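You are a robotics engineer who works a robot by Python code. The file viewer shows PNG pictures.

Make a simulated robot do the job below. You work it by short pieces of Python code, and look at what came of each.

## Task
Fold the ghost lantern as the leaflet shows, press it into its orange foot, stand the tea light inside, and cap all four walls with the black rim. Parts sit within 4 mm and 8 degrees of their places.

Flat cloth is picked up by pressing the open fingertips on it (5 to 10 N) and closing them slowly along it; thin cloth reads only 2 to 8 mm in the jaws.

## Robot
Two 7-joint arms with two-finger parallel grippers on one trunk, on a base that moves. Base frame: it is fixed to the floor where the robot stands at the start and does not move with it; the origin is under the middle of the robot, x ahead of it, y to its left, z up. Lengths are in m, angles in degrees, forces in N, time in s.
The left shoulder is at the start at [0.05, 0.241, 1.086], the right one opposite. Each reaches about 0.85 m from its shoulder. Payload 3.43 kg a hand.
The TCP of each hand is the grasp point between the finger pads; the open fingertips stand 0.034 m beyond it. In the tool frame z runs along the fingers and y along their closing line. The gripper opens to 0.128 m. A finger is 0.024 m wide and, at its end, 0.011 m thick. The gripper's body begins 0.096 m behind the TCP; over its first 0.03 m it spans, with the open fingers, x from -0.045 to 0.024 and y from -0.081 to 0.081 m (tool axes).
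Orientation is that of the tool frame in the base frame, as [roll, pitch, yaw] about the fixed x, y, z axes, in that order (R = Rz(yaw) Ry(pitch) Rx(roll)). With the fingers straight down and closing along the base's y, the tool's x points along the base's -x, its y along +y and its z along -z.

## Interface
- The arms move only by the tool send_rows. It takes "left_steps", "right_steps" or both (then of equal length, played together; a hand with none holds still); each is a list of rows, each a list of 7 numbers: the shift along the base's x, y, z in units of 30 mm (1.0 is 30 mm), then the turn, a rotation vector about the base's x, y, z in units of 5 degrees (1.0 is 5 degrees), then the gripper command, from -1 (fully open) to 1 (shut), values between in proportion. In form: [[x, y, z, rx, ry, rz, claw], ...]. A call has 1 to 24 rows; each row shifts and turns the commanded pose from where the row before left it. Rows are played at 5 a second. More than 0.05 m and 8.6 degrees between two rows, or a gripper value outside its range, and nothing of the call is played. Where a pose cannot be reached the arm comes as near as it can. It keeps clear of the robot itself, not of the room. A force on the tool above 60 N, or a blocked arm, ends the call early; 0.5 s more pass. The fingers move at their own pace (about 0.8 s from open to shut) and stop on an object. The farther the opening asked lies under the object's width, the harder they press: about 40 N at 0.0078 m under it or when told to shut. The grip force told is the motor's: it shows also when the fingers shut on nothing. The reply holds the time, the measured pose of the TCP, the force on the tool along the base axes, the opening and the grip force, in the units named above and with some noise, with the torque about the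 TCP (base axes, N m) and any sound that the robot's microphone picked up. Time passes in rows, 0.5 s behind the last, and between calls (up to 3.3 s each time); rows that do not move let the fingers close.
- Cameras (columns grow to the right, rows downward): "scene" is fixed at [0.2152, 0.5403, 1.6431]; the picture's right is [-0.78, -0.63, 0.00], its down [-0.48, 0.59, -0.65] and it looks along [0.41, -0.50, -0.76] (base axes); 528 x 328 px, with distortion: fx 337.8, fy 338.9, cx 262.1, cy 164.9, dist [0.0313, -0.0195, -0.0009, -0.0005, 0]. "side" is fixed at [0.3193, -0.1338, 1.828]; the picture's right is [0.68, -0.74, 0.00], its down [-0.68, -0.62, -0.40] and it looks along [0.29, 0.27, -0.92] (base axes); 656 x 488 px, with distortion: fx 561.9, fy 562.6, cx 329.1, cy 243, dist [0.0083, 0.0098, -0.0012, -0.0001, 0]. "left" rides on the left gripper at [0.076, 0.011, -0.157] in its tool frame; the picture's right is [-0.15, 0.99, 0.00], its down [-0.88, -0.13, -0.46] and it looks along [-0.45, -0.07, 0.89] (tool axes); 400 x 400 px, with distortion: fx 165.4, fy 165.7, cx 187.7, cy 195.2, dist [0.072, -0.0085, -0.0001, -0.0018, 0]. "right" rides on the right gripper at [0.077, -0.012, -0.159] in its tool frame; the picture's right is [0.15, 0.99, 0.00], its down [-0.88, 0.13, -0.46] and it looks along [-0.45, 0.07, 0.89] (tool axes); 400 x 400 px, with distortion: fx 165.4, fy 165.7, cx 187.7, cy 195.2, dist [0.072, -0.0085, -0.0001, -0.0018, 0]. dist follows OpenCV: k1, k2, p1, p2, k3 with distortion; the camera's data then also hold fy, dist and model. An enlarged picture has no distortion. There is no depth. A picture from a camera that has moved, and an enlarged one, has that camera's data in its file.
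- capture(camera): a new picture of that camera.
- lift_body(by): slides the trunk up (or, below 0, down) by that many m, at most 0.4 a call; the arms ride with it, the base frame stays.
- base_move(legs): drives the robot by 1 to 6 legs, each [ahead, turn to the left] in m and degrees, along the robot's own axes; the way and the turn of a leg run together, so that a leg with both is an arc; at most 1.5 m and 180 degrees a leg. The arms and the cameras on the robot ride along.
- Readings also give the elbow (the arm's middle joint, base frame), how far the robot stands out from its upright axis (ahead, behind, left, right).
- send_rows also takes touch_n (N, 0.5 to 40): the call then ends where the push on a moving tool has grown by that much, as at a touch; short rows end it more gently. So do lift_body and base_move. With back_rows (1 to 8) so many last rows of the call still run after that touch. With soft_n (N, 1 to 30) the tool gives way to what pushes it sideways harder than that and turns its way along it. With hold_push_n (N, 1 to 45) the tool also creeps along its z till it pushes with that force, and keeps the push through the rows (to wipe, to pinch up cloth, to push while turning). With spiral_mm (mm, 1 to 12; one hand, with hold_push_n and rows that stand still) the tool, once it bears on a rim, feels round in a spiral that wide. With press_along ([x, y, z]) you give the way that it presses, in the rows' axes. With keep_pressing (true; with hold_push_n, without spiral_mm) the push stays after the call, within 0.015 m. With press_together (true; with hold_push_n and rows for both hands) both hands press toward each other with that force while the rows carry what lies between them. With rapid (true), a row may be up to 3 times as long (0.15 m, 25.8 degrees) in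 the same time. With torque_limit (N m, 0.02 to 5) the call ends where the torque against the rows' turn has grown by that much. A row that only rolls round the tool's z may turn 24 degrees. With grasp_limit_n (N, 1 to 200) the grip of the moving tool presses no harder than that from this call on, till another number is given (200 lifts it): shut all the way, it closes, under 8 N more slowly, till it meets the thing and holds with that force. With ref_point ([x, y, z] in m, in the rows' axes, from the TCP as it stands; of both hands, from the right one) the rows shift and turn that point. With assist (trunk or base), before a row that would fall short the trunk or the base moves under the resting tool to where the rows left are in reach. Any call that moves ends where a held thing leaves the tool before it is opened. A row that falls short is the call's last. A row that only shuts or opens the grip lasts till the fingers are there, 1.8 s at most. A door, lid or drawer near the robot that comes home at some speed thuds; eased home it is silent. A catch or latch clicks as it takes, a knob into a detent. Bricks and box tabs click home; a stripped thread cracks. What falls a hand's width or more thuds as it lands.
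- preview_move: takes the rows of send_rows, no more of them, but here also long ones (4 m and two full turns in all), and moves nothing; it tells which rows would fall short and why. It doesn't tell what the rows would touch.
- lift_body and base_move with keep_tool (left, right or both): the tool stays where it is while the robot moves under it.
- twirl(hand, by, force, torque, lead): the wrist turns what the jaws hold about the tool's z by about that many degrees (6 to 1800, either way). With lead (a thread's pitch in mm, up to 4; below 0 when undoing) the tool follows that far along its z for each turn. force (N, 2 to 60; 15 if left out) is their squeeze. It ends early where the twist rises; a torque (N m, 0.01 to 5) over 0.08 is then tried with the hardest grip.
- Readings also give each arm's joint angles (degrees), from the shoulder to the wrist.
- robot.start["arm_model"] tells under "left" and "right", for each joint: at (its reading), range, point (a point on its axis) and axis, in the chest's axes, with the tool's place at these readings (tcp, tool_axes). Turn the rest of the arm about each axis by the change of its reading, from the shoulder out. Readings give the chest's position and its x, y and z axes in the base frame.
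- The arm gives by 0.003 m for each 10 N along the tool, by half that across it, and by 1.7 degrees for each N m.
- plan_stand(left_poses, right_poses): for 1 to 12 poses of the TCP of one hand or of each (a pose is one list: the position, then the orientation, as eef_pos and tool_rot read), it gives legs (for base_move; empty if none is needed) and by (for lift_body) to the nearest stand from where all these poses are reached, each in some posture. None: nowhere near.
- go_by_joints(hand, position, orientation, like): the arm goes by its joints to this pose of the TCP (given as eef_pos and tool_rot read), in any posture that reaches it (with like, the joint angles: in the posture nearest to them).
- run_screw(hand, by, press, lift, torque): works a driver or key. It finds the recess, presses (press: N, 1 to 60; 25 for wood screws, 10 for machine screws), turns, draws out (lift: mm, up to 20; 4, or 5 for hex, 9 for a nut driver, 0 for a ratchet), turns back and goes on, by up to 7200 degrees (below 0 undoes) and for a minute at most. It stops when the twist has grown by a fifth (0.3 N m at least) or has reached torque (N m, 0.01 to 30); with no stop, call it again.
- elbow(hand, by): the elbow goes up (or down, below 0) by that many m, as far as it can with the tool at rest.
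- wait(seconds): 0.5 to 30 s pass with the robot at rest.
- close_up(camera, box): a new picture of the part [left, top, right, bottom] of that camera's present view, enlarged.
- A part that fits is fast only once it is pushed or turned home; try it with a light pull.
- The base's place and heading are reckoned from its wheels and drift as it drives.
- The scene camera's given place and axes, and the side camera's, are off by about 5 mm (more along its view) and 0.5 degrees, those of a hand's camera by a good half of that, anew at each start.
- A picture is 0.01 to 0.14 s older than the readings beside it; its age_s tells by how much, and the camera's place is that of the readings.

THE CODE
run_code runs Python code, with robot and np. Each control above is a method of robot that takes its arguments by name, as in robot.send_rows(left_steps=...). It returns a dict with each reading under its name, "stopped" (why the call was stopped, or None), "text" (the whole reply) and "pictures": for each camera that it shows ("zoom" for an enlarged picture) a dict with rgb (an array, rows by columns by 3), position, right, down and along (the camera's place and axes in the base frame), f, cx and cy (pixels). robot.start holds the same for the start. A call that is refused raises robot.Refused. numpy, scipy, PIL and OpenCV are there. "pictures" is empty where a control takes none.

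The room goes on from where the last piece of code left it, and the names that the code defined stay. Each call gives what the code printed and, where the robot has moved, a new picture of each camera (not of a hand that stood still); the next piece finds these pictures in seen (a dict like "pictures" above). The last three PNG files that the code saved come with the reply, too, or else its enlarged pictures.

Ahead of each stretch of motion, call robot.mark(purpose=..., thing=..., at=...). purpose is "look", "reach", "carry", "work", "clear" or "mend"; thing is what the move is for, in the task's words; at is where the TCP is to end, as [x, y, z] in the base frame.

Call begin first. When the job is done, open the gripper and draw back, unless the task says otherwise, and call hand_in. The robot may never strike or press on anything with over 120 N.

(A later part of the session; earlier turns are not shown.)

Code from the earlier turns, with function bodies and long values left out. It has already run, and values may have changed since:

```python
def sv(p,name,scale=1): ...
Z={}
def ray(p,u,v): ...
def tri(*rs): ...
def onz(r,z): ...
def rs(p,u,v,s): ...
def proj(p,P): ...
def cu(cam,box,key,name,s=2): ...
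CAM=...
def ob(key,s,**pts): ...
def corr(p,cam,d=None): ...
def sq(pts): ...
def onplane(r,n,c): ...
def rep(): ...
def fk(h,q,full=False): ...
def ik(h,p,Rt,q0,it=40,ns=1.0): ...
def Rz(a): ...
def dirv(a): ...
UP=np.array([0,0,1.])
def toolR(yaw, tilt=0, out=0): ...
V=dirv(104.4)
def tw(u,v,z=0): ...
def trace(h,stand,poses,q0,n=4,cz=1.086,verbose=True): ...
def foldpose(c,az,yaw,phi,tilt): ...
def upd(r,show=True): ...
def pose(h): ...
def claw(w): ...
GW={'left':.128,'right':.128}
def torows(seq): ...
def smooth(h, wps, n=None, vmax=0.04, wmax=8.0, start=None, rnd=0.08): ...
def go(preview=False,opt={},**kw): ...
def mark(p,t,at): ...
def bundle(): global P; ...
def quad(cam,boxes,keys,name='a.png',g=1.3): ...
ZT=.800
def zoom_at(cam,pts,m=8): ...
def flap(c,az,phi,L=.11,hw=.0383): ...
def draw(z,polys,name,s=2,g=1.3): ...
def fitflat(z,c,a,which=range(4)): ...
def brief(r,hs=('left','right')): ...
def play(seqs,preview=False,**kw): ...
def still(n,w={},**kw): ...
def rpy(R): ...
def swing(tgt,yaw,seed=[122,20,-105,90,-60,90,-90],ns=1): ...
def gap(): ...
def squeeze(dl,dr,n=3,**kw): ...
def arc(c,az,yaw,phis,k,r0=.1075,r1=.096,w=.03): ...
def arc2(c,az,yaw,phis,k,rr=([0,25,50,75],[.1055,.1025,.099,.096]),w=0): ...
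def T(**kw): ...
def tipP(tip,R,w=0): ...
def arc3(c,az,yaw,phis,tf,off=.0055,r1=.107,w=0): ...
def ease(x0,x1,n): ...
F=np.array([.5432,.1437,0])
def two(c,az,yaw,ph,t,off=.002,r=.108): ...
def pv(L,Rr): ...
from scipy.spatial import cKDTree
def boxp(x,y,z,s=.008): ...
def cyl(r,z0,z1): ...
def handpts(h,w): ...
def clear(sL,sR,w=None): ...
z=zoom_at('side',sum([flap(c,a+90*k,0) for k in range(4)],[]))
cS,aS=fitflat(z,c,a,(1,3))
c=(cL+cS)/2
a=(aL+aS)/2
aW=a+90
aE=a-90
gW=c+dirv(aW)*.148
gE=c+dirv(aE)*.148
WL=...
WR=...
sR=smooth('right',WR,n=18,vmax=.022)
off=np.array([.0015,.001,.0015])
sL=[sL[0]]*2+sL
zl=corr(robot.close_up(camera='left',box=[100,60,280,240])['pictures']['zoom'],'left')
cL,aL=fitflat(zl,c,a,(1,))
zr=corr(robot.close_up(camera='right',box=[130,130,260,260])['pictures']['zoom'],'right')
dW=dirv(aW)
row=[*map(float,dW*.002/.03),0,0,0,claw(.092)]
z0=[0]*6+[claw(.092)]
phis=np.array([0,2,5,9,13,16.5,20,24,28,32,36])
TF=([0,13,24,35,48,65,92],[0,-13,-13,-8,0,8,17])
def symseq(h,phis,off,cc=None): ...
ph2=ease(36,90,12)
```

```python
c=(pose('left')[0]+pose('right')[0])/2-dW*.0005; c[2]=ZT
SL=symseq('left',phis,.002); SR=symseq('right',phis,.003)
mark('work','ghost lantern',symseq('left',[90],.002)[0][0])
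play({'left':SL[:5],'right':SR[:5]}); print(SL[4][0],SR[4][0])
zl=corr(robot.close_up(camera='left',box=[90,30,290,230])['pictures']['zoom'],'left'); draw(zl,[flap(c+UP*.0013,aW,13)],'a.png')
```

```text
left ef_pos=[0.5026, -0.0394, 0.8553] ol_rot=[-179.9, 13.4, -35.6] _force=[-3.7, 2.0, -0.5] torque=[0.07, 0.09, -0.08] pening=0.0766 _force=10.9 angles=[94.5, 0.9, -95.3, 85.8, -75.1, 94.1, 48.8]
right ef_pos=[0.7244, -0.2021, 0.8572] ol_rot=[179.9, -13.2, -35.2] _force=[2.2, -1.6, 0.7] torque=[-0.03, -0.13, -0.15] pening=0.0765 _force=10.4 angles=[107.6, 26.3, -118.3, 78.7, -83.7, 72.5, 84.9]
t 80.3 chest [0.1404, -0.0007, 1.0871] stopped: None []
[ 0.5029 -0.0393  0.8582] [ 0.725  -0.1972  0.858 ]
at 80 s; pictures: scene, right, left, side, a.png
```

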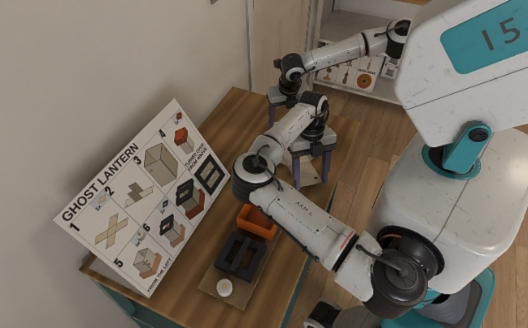

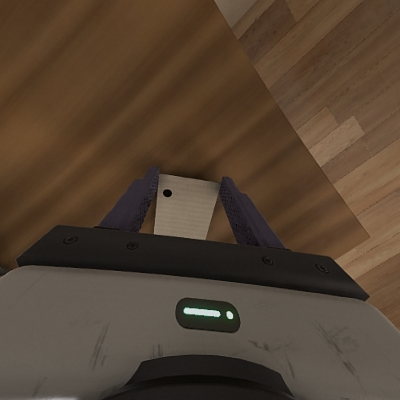

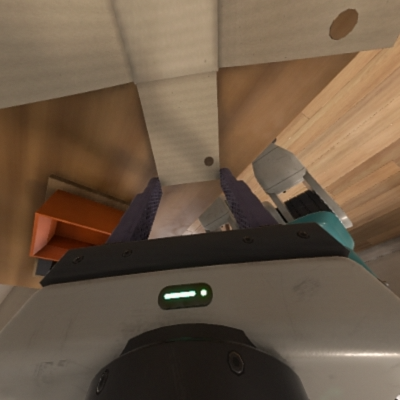

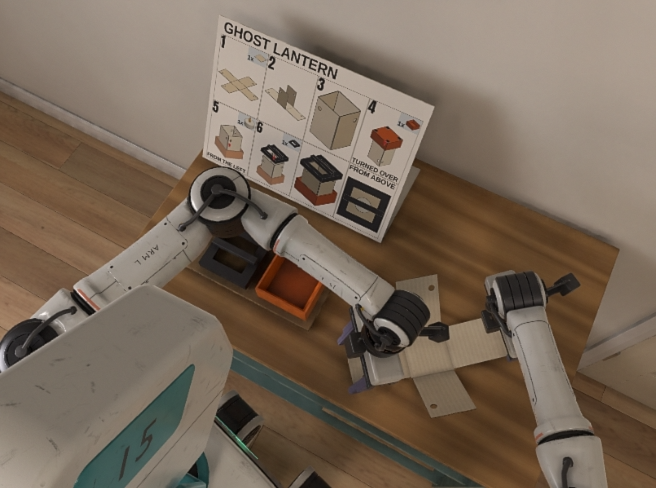

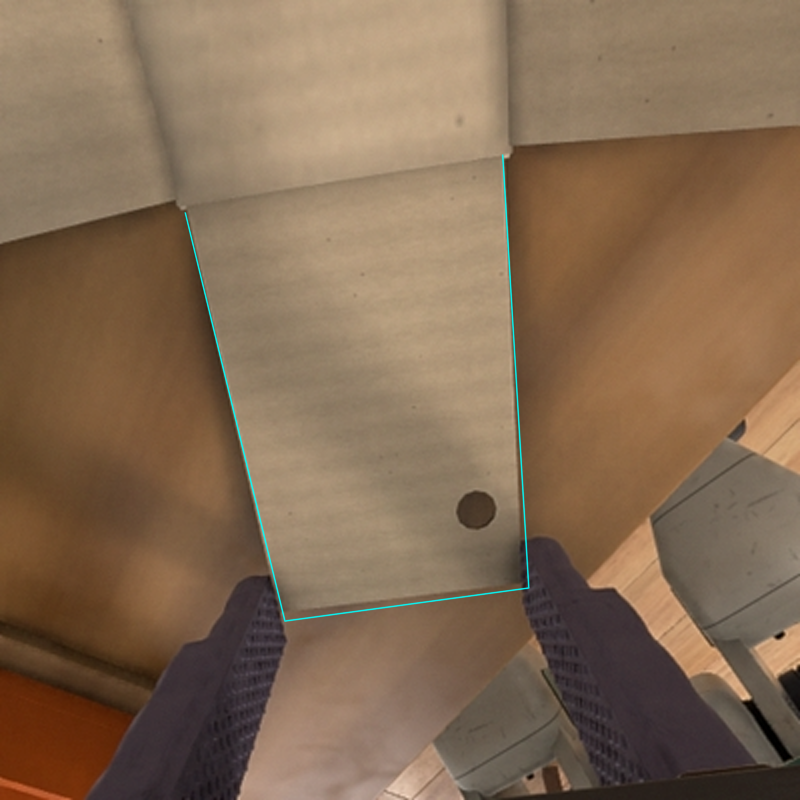

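```python
r=play({'left':SL[4:],'right':SR[4:]}); print(SL[-1][0],SR[-1][0])
zl=corr(robot.close_up(camera='left',box=[90,30,290,230])['pictures']['zoom'],'left'); draw(zl,[flap(c+UP*.0013,aW,36)],'b.png')
if not r['stopped'] and min(r['left_opening'],r['right_opening'])>.075 and np.linalg.norm(r['left_contact_force'])<7:
    ph2=np.r_[36,41,46,51,56,61,66,71,76,81,85,88,90]
    SL=symseq('left',ph2,.002); SR=symseq('right',ph2,.003)
    r=play({'left':SL,'right':SR}); print(SL[-1][0],SR[-1][0])
quad(['left','right'],[[135,125,245,235],[140,125,250,235]],['x','y'])
```

```text
left ef_pos=[0.5157, -0.0479, 0.896] ol_rot=[-179.9, 8.0, -35.5] _force=[-1.4, 2.5, 1.8] torque=[0.12, 0.03, 0.04] pening=0.0766 _force=11.0 angles=[98.7, 2.2, -91.8, 87.5, -75.2, 94.1, 49.8]
right ef_pos=[0.712, -0.1903, 0.8979] ol_rot=[-179.9, -7.5, -35.2] _force=[2.0, -2.7, 1.8] torque=[-0.12, -0.05, 0.04] pening=0.0765 _force=9.8 angles=[109.9, 26.7, -114.3, 76.6, -76.5, 78.8, 80.8]
t 81.8 chest [0.1404, -0.0007, 1.0871] stopped: None []
[ 0.5157 -0.0484  0.8979] [ 0.7122 -0.1881  0.8978]
left ef_pos=[0.5752, -0.0923, 0.9414] ol_rot=[180.0, -15.9, -35.4] _force=[-0.3, 0.6, 2.5] torque=[-0.03, 0.03, -0.05] pening=0.0766 _force=10.5 angles=[103.0, 4.8, -89.2, 92.4, -89.7, 81.6, 53.3]
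right ef_pos=[0.652, -0.1483, 0.9411] ol_rot=[-179.7, 16.7, -35.2] _force=[0.6, 0.7, 2.7] torque=[0.03, -0.04, -0.14] pening=0.0765 _force=10.0 angles=[107.6, 26.8, -105.6, 68.7, -56.5, 93.0, 75.1]
t 84.7 chest [0.1402, -0.0007, 1.0871] stopped: None []
[ 0.5755 -0.0909  0.9422] [ 0.6524 -0.1456  0.9425]
at 85 s; pictures: scene, right, left, side, b.png, a.png
```

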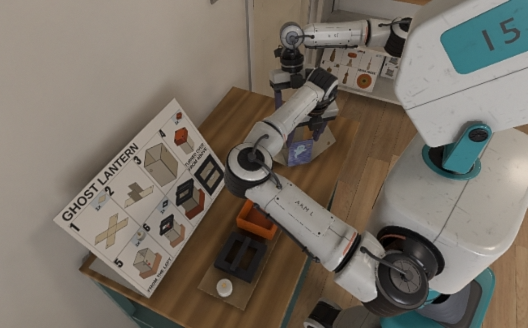

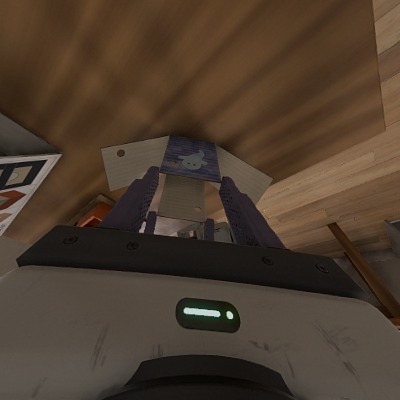

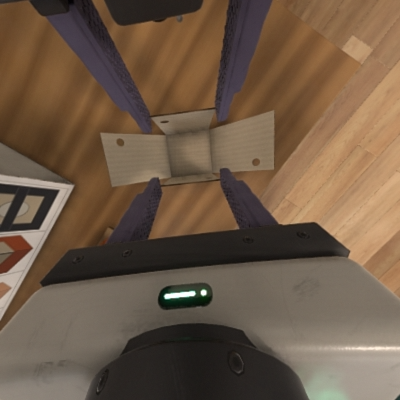

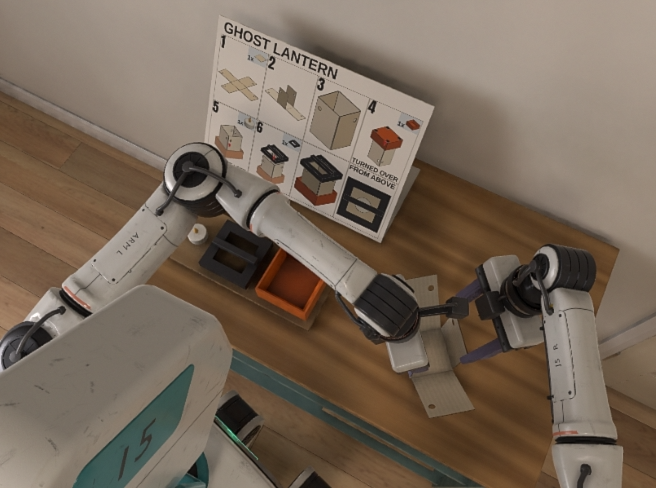

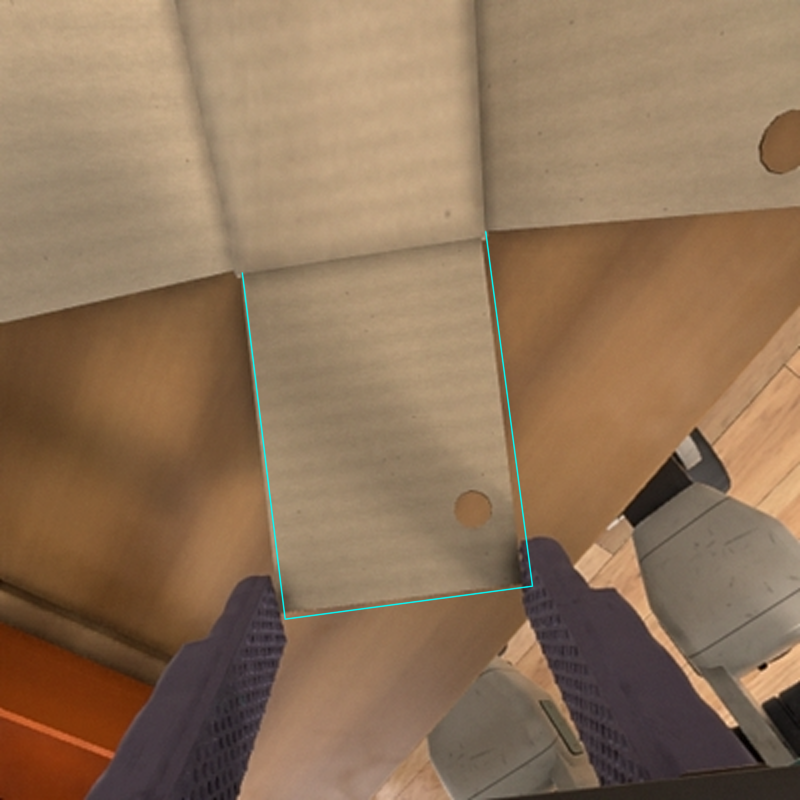

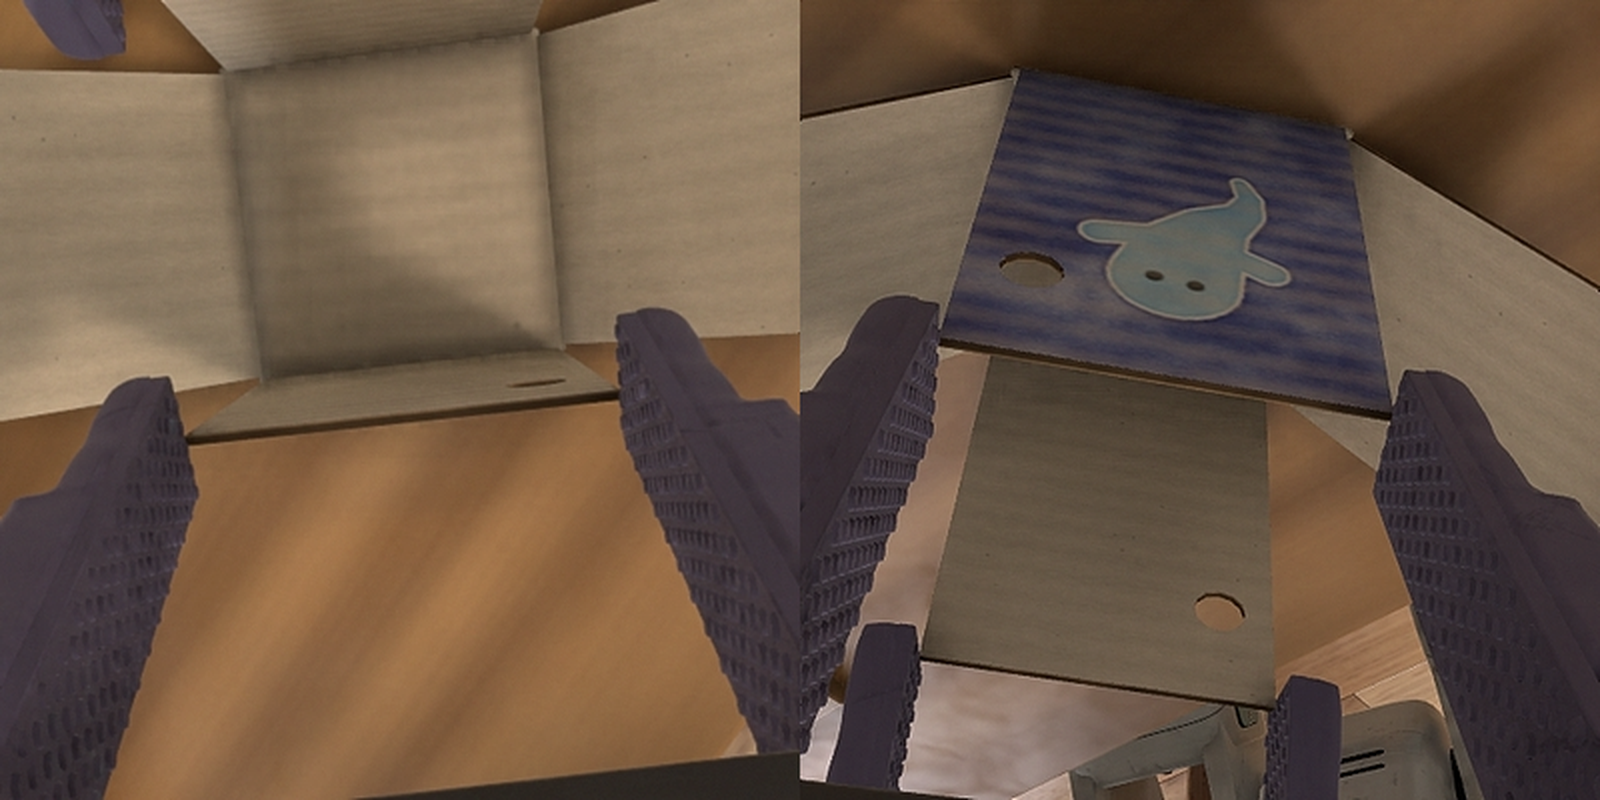

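```python
CAM['x']='left'; zx=corr(Z['x'],'left')
cb,_,an=sq([onz(rs(zx,*uv,2),.8013) for uv in [(220,71),(539,29),(567,347),(257,380)]]); print(c,cb,_,an)
def carry(cb,wps,n):
    # wps: (centre position, yaw change) for the rigid pair of hands
    GW['o']=0; S=smooth('o',[(p,Rz(y),0) for p,y in wps],n=n,start=(cb,np.eye(3)),vmax=.018,rnd=.12)
    return {h:[(p+R@(pose(h)[0]-cb),R@pose(h)[1],0) for p,R,_ in S] for h in('left','right')}
cb=np.array([*((cb+c)/2)[:2],ZT]); dy=104.15-(np.mean(an)+90); print(dy)
tgt=F+UP*.862
CS=carry(cb,[(cb+(tgt-cb)*[.06,.06,0]+UP*.03,dy*.05),(cb+(tgt-cb)*[.4,.4,0]+UP*.072,dy*.42),(tgt+UP*.01-(tgt-cb)*[.04,.04,0],dy*.98),(tgt,dy)],22)
play(CS,True)
```

```text
[ 0.6144 -0.1185  0.8   ] [ 0.6132 -0.1177  0.8013] [0.08   0.0784 0.0813 0.0778] [53.23   53.2264 52.7693 52.2614]
-38.72178917417395
22 every row is in reach
at 85 s; pictures: scene, side
```

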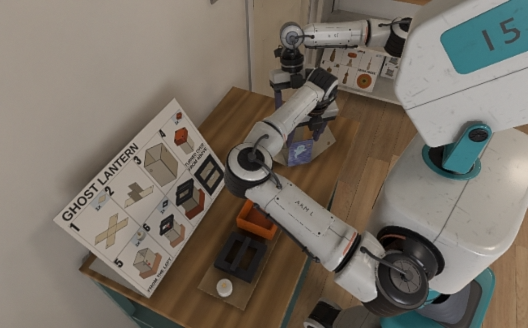

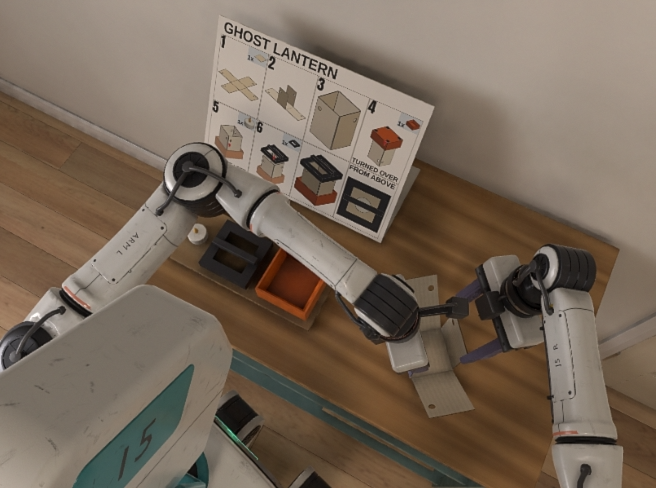

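```python
dy=-39.9; tgt=F+UP*.862
CS=carry(cb,[(cb+(tgt-cb)*[.06,.06,0]+UP*.03,dy*.05),(cb+(tgt-cb)*[.4,.4,0]+UP*.075,dy*.42),(tgt+UP*.01-(tgt-cb)*[.04,.04,0],dy*.98),(tgt,dy)],24)
mark('carry','ghost lantern',CS['left'][-1][0]-UP*.03)
play(CS); print(CS['left'][-1][0],CS['right'][-1][0])
quad(['left','right'],[[140,110,240,210],[145,105,245,205]],['lB','rB'])
cu('side',[230,215,365,335],'sB','b.png',2); cu('scene',[205,150,315,255],'cB','c.png',2.5); CAM.update(sB='side',cB='scene')
```

```text
left ef_pos=[0.53, 0.1894, 1.0019] ol_rot=[-179.9, -16.3, -74.8] _force=[2.7, 0.8, 0.0] torque=[-0.04, 0.05, 0.05] pening=0.0766 _force=10.2 angles=[99.2, 58.3, -72.5, 117.0, -70.0, 94.0, -11.7]
right ef_pos=[0.5532, 0.0958, 1.0012] ol_rot=[179.9, 16.9, -74.8] _force=[-1.9, -0.6, -0.2] torque=[0.04, -0.01, 0.2] pening=0.0765 _force=10.1 angles=[121.6, 4.4, -104.7, 80.9, -46.9, 71.0, 143.5]
t 89.9 chest [0.1407, -0.0014, 1.0854] stopped: None []
[0.5302 0.1883 1.0034] [0.5532 0.096  1.0031]
at 90 s; pictures: scene, right, left, side, a.png, b.png, c.png
```

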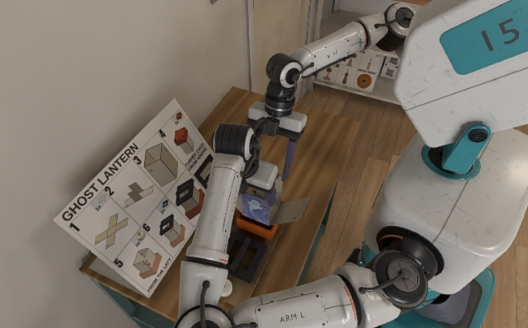

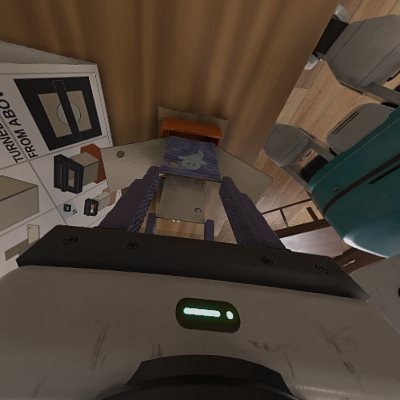

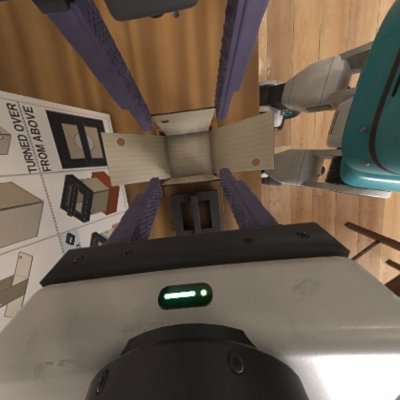

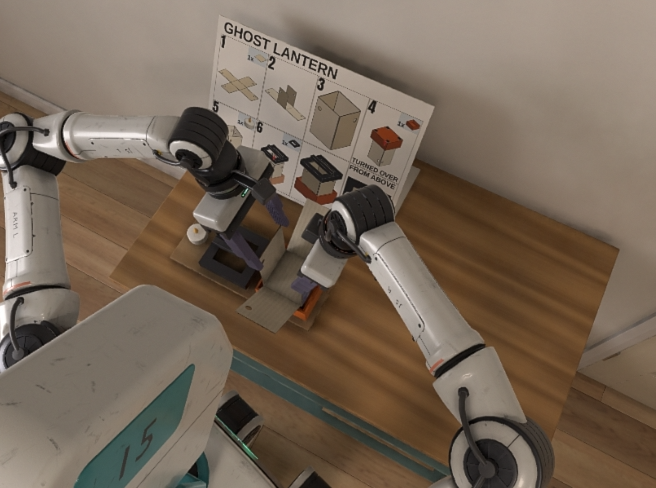

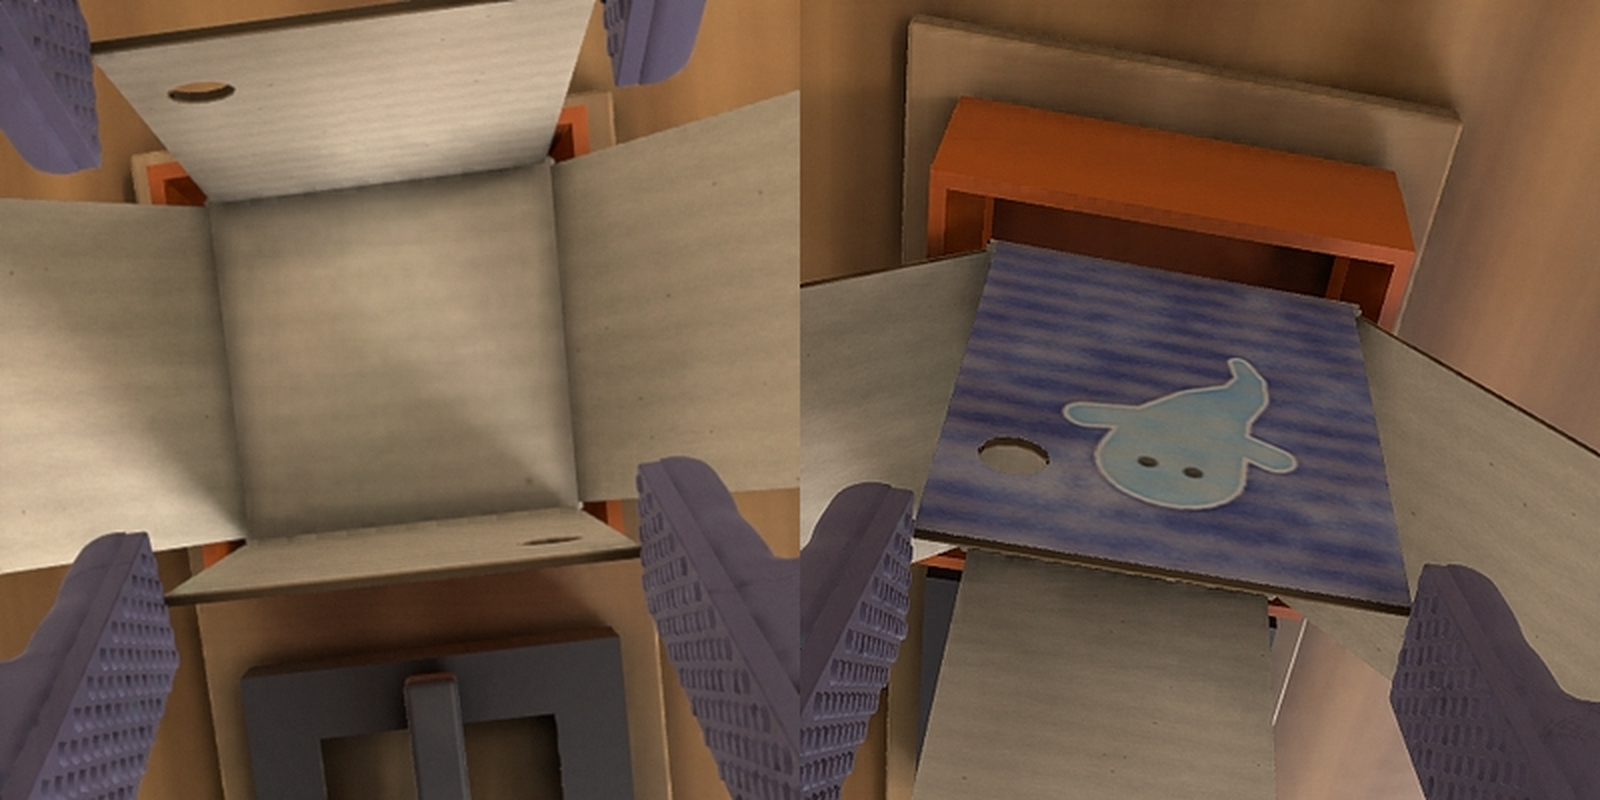

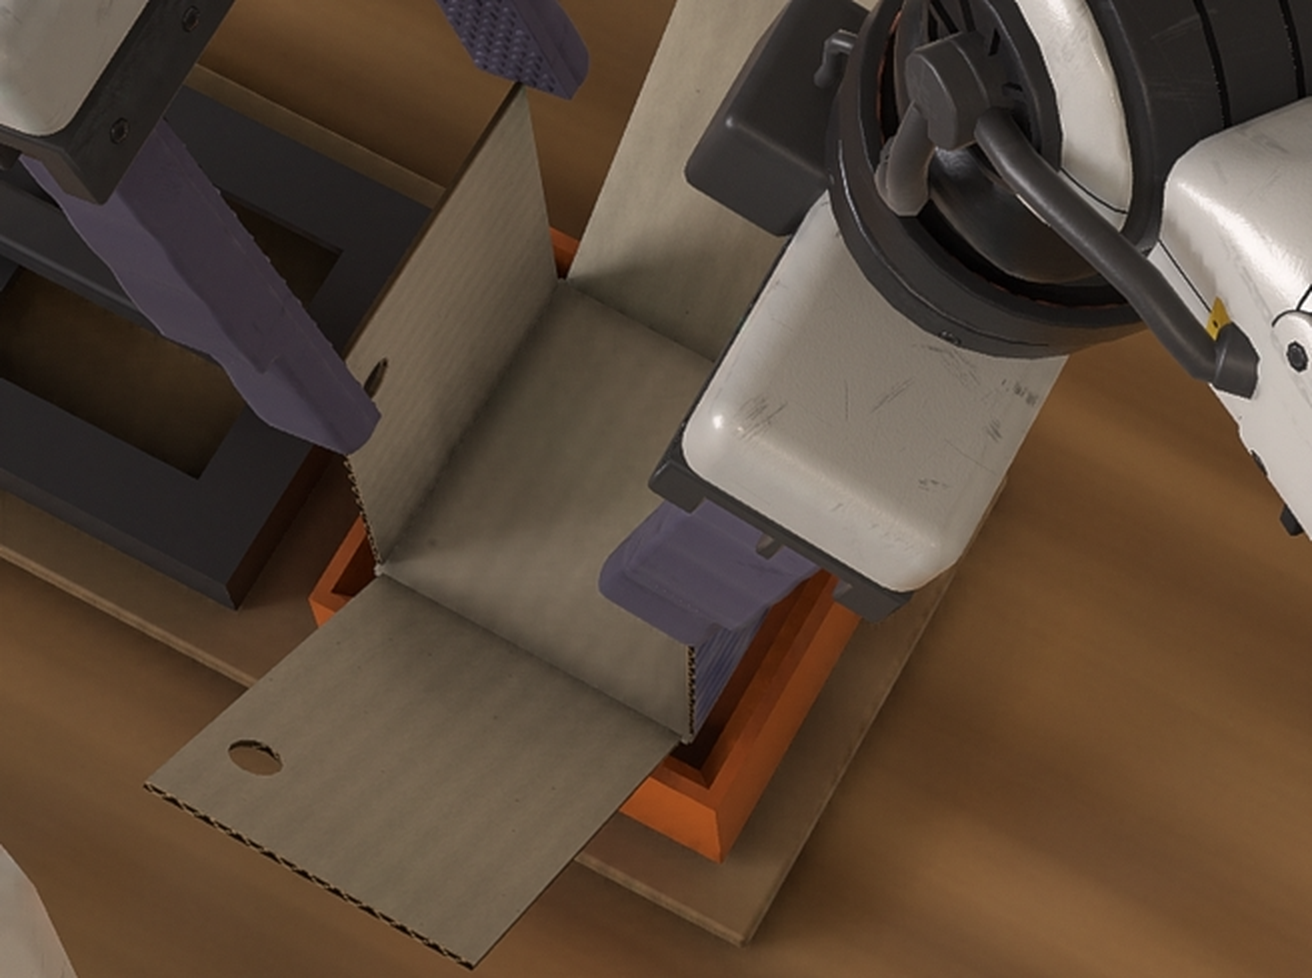

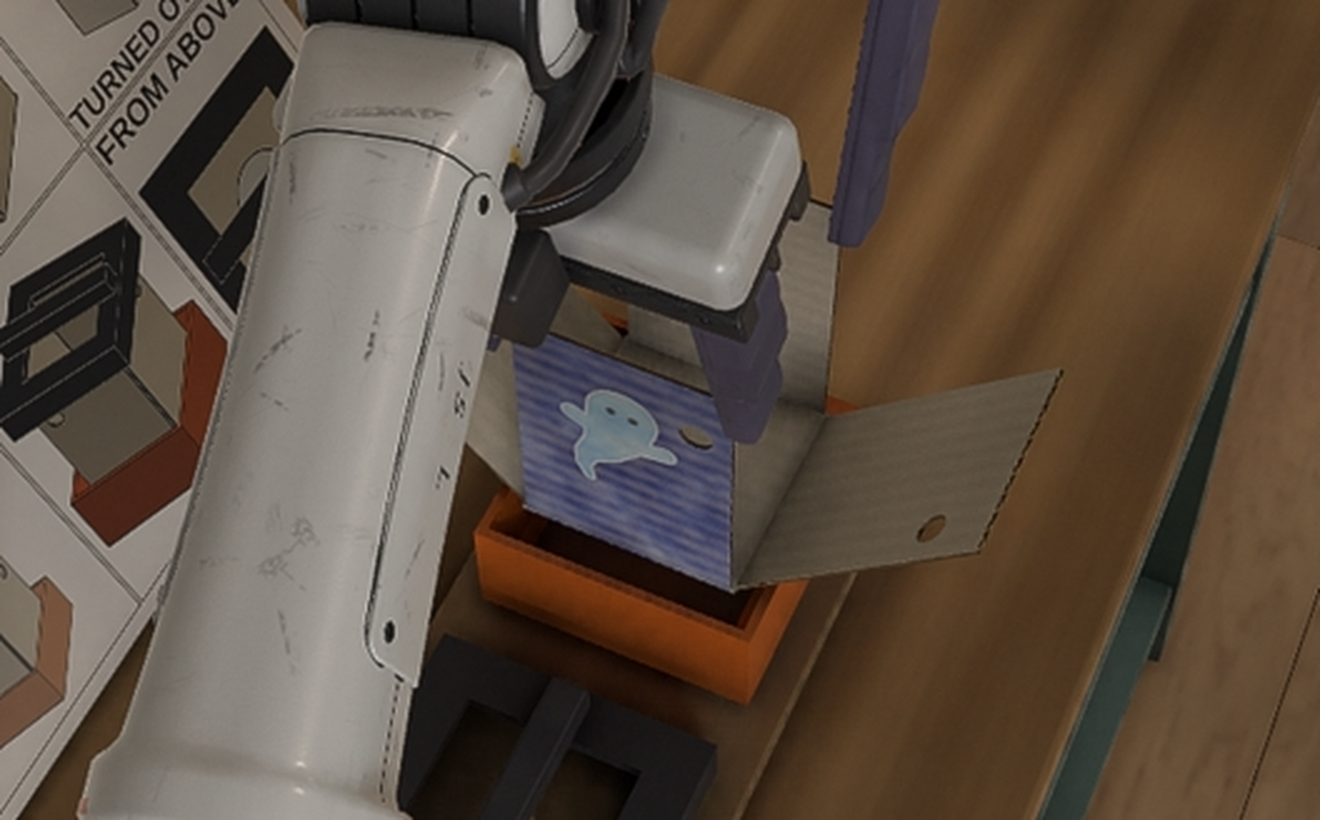

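```python
Q=[T(sB=(561,279),cB=(525,510),lB=(245,543)),T(lB=(206,204),rB=(191,243)),T(sB=(687,741),cB=(826,412),lB=(553,159),rB=(560,309)),T(sB=(376,571),cB=(735,591),lB=(583,507))]
for q in Q: print(q)
print(sq([q[0] for q in Q]))
print('f3',T(sB=(714,807),lB=(589,104),rB=(616,252)),P['f3']); print('f2',T(lB=(148,167),rB=(131,171)),P['f2']); print('f4',T(sB=(309,599),cB=(748,643)),P['f4'])
print(sq([onz(rs(corr(Z['lB'],'left'),*uv,2),.8625) for uv in [(245,543),(206,204),(553,159),(583,507)]]),[onz(rs(corr(Z['lB'],'left'),*uv,2),.8522)-P[n] for n,uv in(('f3',(589,104)),('f2',(148,167)))])
```

```text
(array([0.5724, 0.1916, 0.8573]), [0.0001, 0.0016, 0.0017])
(array([0.5903, 0.1151, 0.8575]), [0.0011, 0.0011])
(array([0.5123, 0.0952, 0.8596]), [0.0012, 0.0009, 0.0018, 0.0009])
(array([0.4938, 0.1725, 0.8596]), [0.0005, 0.0006, 0.0009])
(array([0.5422, 0.1436, 0.8585]), array([0.0786, 0.0806, 0.0795, 0.0809]), array([13.1544, 14.2967, 13.3949, 13.6477]))
f3 (array([0.5057, 0.0818, 0.8524]), [0.0004, 0.0011, 0.0011]) [0.5059 0.0809 0.8523]
f2 (array([0.6063, 0.1079, 0.8519]), [0.0007, 0.0007]) [0.6056 0.1061 0.8522]
f4 (array([0.4803, 0.1813, 0.852 ]), [0.0004, 0.0004]) [0.4803 0.1813 0.8522]
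(array([0.543 , 0.1446, 0.8625]), array([0.0777, 0.0792, 0.0781, 0.0806]), array([12.7873, 13.8529, 13.8106, 13.5336])) [array([ 0.0007,  0.0015, -0.0001]), array([ 0.0013,  0.0021, -0.    ])]
at 90 s; pictures: none, as the robot has not moved
```

```python
cb=np.array([.5422,.1436,.8585])
CS=carry(cb,[(cb+[.001,.0005,-.012],.5),(cb+[.001,.0005,-.033],.5)],9)
mark('work','ghost lantern',CS['left'][-1][0])
play(CS,touch_n=9); print(CS['left'][-1][0],CS['right'][-1][0])
quad(['left','right'],[[125,85,255,215],[130,105,260,235]],['lB','rB'])
cu('side',[230,215,365,335],'sB','b.png',2)
```

```text
left ef_pos=[0.5314, 0.1909, 0.9692] ol_rot=[-179.6, -16.4, -74.7] _force=[2.8, -0.3, 1.4] torque=[0.04, -0.2, 0.21] pening=0.0766 _force=10.4 angles=[96.8, 60.3, -76.0, 119.8, -73.5, 89.4, -12.5]
right ef_pos=[0.5545, 0.0989, 0.9702] ol_rot=[-179.9, 16.8, -74.4] _force=[-0.7, -0.3, 2.9] torque=[0.0, 0.07, -0.1] pening=0.0764 _force=9.1 angles=[119.9, 3.8, -107.6, 82.9, -48.0, 66.6, 143.2]
t 92.1 chest [0.1388, -0.0004, 1.0867] stopped: None []
[0.5306 0.1898 0.9689] [0.5546 0.0964 0.9682]
at 92 s; pictures: scene, right, left, side, a.png, b.png
```

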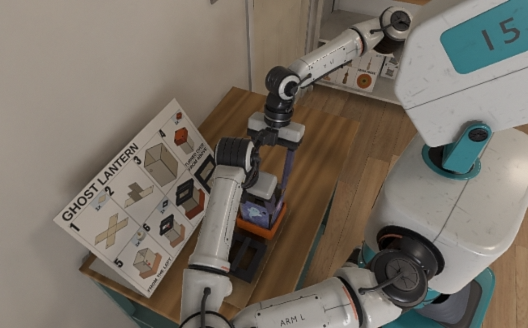

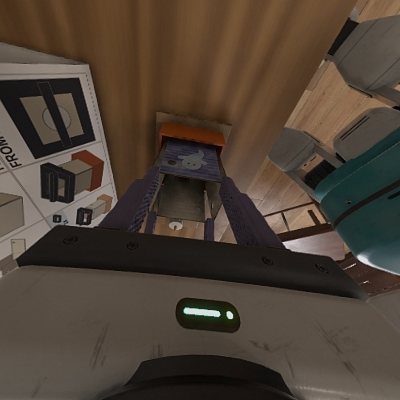

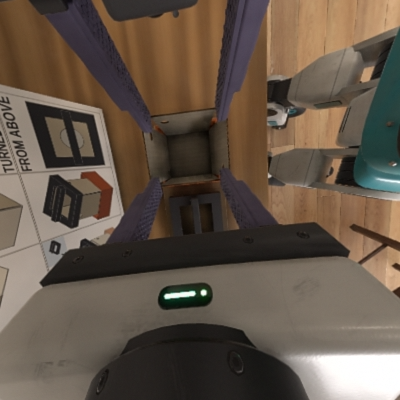

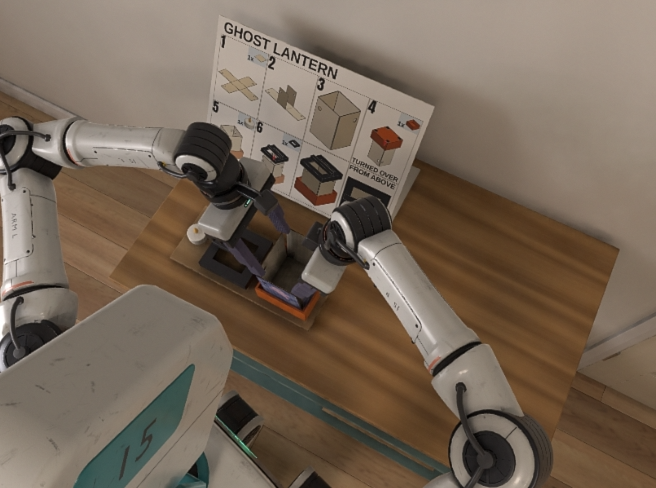

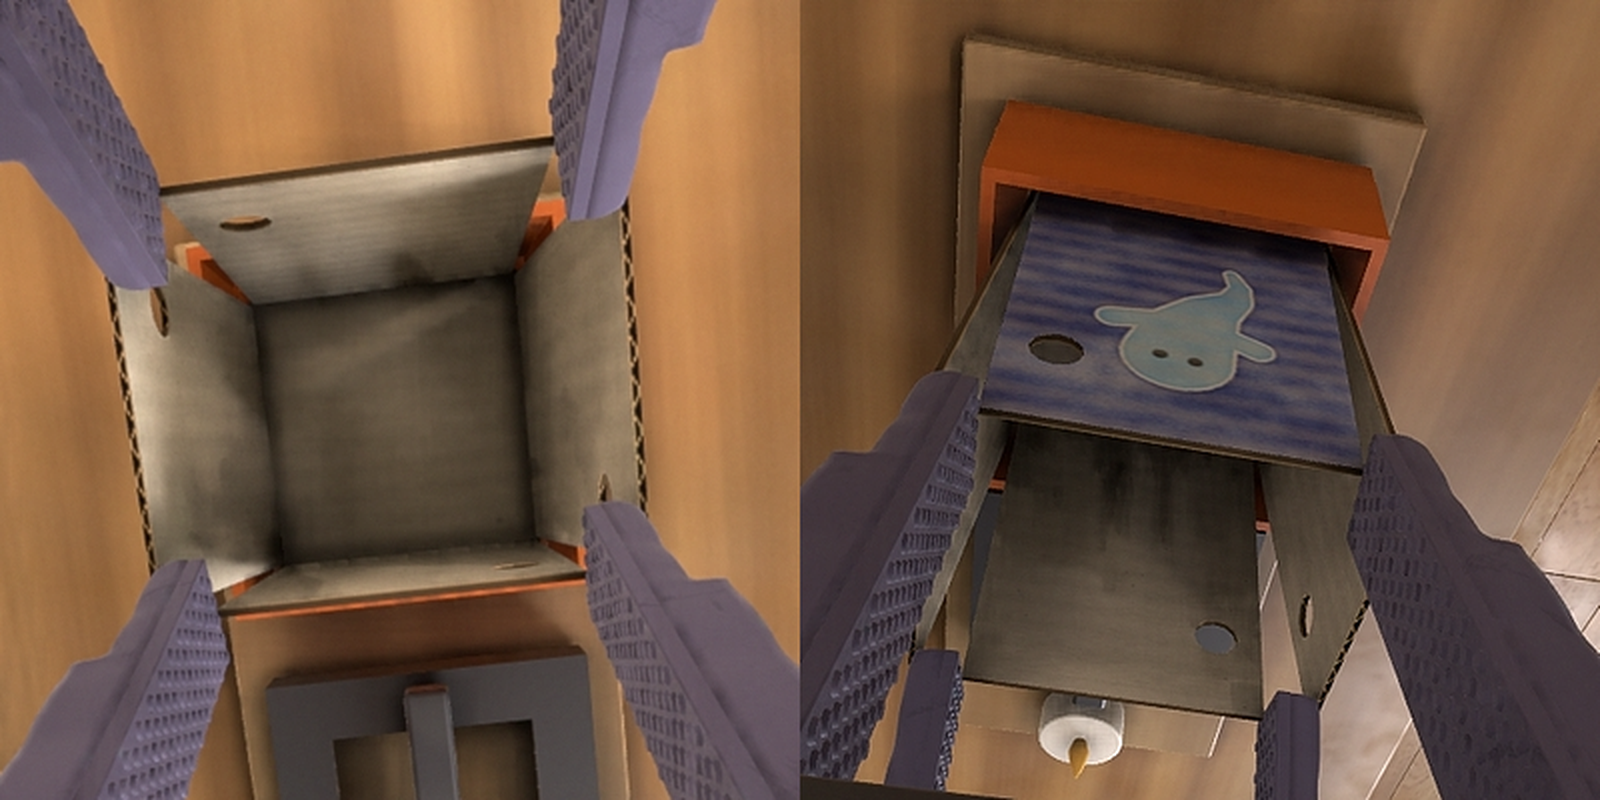

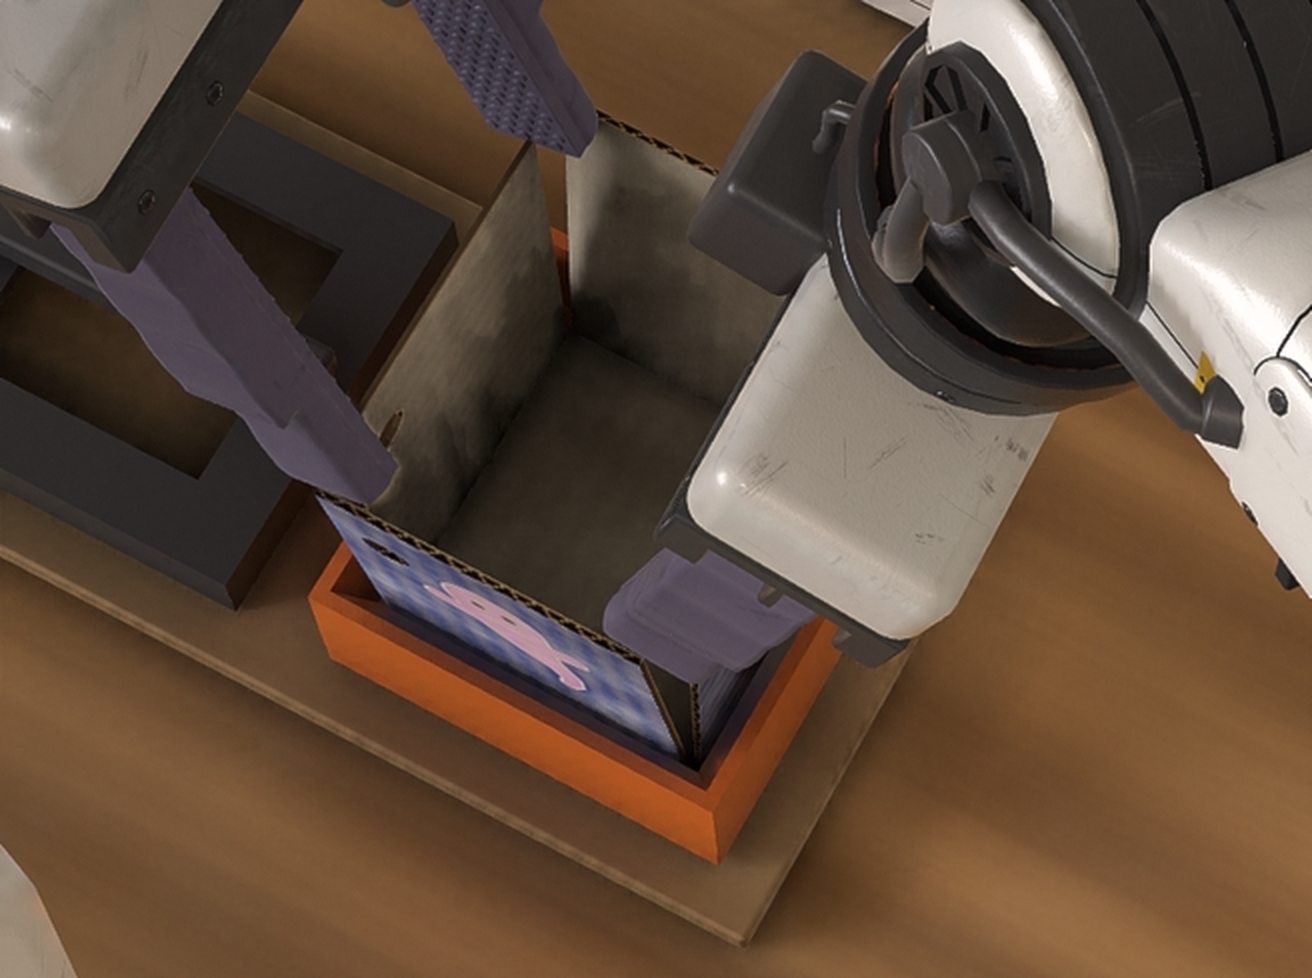

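```python
mark('clear','ghost lantern',pose('right')[0]+UP*.02)
still(1,{'left':.0805,'right':.0805},grasp_limit_n=200)
TL=np.array([.4892,.3561,0]); YR=-245
pl,Rl=pose('left'); pr_,Rr=pose('right')
sL=smooth('left',[(pl+UP*.022+V*.008,Rl,.0805),tipP(TL+UP*.945-V*.05,toolR(104.2,4,104.2),.07),tipP(TL+UP*.856,toolR(104.2),.06)],n=16,vmax=.02)
sR=smooth('right',[(pr_+UP*.022,Rr,.0805),tipP(F+UP*.962,toolR(YR),0)],n=9,vmax=.012)
sR=[(p,R,.0805 if i<4 else .002) for i,(p,R,w) in enumerate(sR)]
sR+=[tipP(F+UP*z,toolR(YR),.002) for z in ease(.962,.835,7)[1:]]
print(clear(sL,sR)); play({'left':sL,'right':sR},True)
quad(['left','right'],[[125,85,255,215],[130,105,260,235]],['lB','rB'])
```

```text
left ef_pos=[0.5312, 0.1908, 0.9691] ol_rot=[-179.6, -16.3, -74.7] _force=[1.0, -0.4, 0.0] torque=[0.0, 0.01, 0.04] pening=0.0797 _force=0.0 angles=[96.8, 60.3, -76.0, 119.9, -73.5, 89.4, -12.4]
right ef_pos=[0.5542, 0.0986, 0.9699] ol_rot=[-179.9, 16.8, -74.4] _force=[0.8, -0.6, 2.5] torque=[0.0, 0.01, 0.02] pening=0.0804 _force=0.1 angles=[119.9, 3.7, -107.6, 82.9, -48.0, 66.7, 143.2]
t 92.9 chest [0.1387, -0.0004, 1.0866] stopped: None ['left_mean force: [1.89, 0.07, 0.54]', 'right_mean force: [-0.56, -0.53, 2.97]']
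[0.041 0.044 0.049 0.054 0.051 0.043 0.035 0.027 0.026 0.03  0.038 0.044
 0.05  0.053 0.059 0.062 0.064]
16 every row is in reach
at 93 s; pictures: scene, right, left, side, a.png
```

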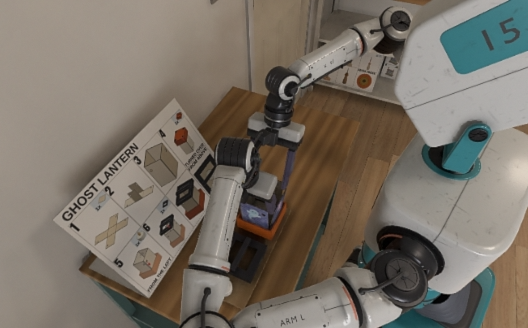

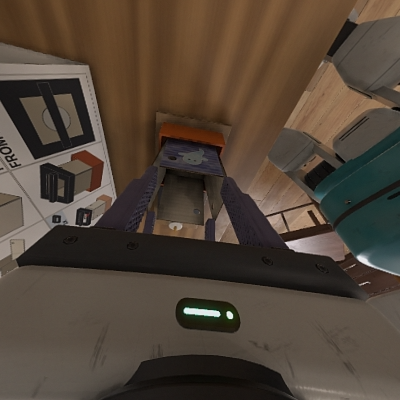

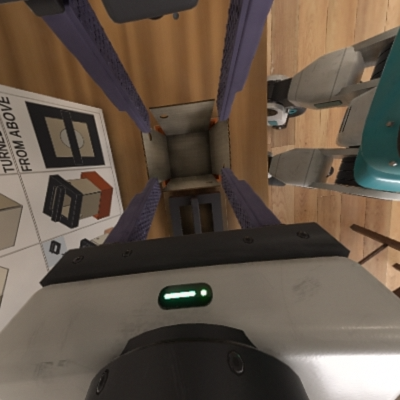

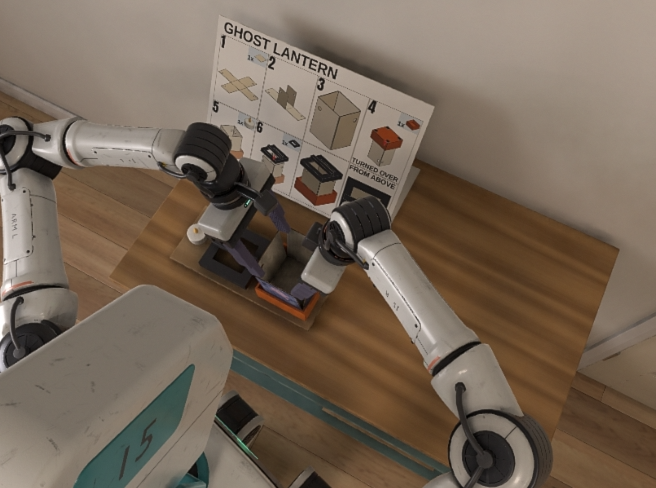

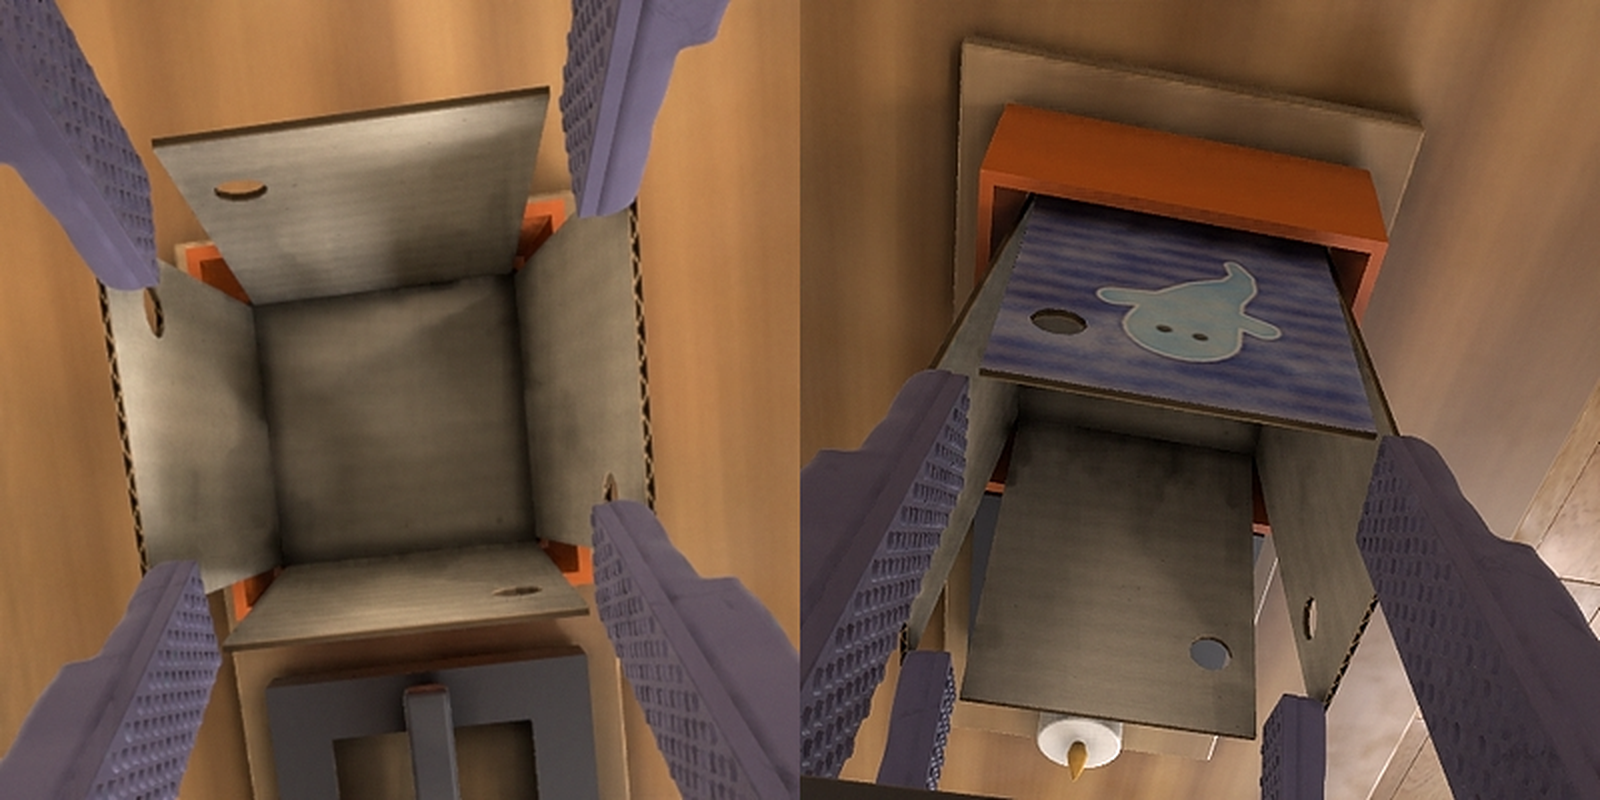

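```python
sR=smooth('right',[(pr_+UP*.024,Rr,.0805),tipP(F+UP*.962,toolR(YR),0)],n=11,vmax=.012)
sR=[(p,R,.0805 if i<5 else .016) for i,(p,R,w) in enumerate(sR)]
sL=smooth('left',[(pl+UP*.022+V*.008,Rl,.0805),tipP(TL+UP*.945-V*.04,toolR(104.2,4,104.2),.07),tipP(TL+UP*.856,toolR(104.2),.06)],n=13,vmax=.02)
sR+=[tipP(F+UP*z,toolR(YR),.016) for z in (.957,.95)]
print(clear(sL,sR))
mark('reach','tea light',TL+UP*.843)
r=play({'left':sL,'right':sR}); print(sR[-1][0],sL[-1][0])
quad(['left','right'],[[125,95,255,225],[125,105,265,245]],['lB','rB'])
```

```text
[0.041 0.045 0.053 0.064 0.073 0.075 0.076 0.076 0.073 0.064 0.061 0.063
 0.067 0.069]
left ef_pos=[0.4907, 0.3566, 0.8876] ol_rot=[179.5, -0.1, -75.6] _force=[0.1, 0.9, 0.1] torque=[0.01, -0.02, -0.01] pening=0.0606 _force=0.1 angles=[87.7, 80.9, -79.6, 122.9, -85.4, 97.3, -33.3]
right ef_pos=[0.5439, 0.144, 0.9834] ol_rot=[-180.0, -0.2, -65.2] _force=[-0.1, -0.5, -0.3] torque=[-0.01, -0.02, -0.01] pening=0.0163 _force=0.1 angles=[116.1, -15.1, -97.4, 62.8, -61.2, 89.6, 141.4]
t 96.6 chest [0.1397, -0.0014, 1.0863] stopped: None []
[0.5432 0.1437 0.984 ] [0.4892 0.3561 0.89  ]
at 97 s; pictures: scene, right, left, side, a.png
```

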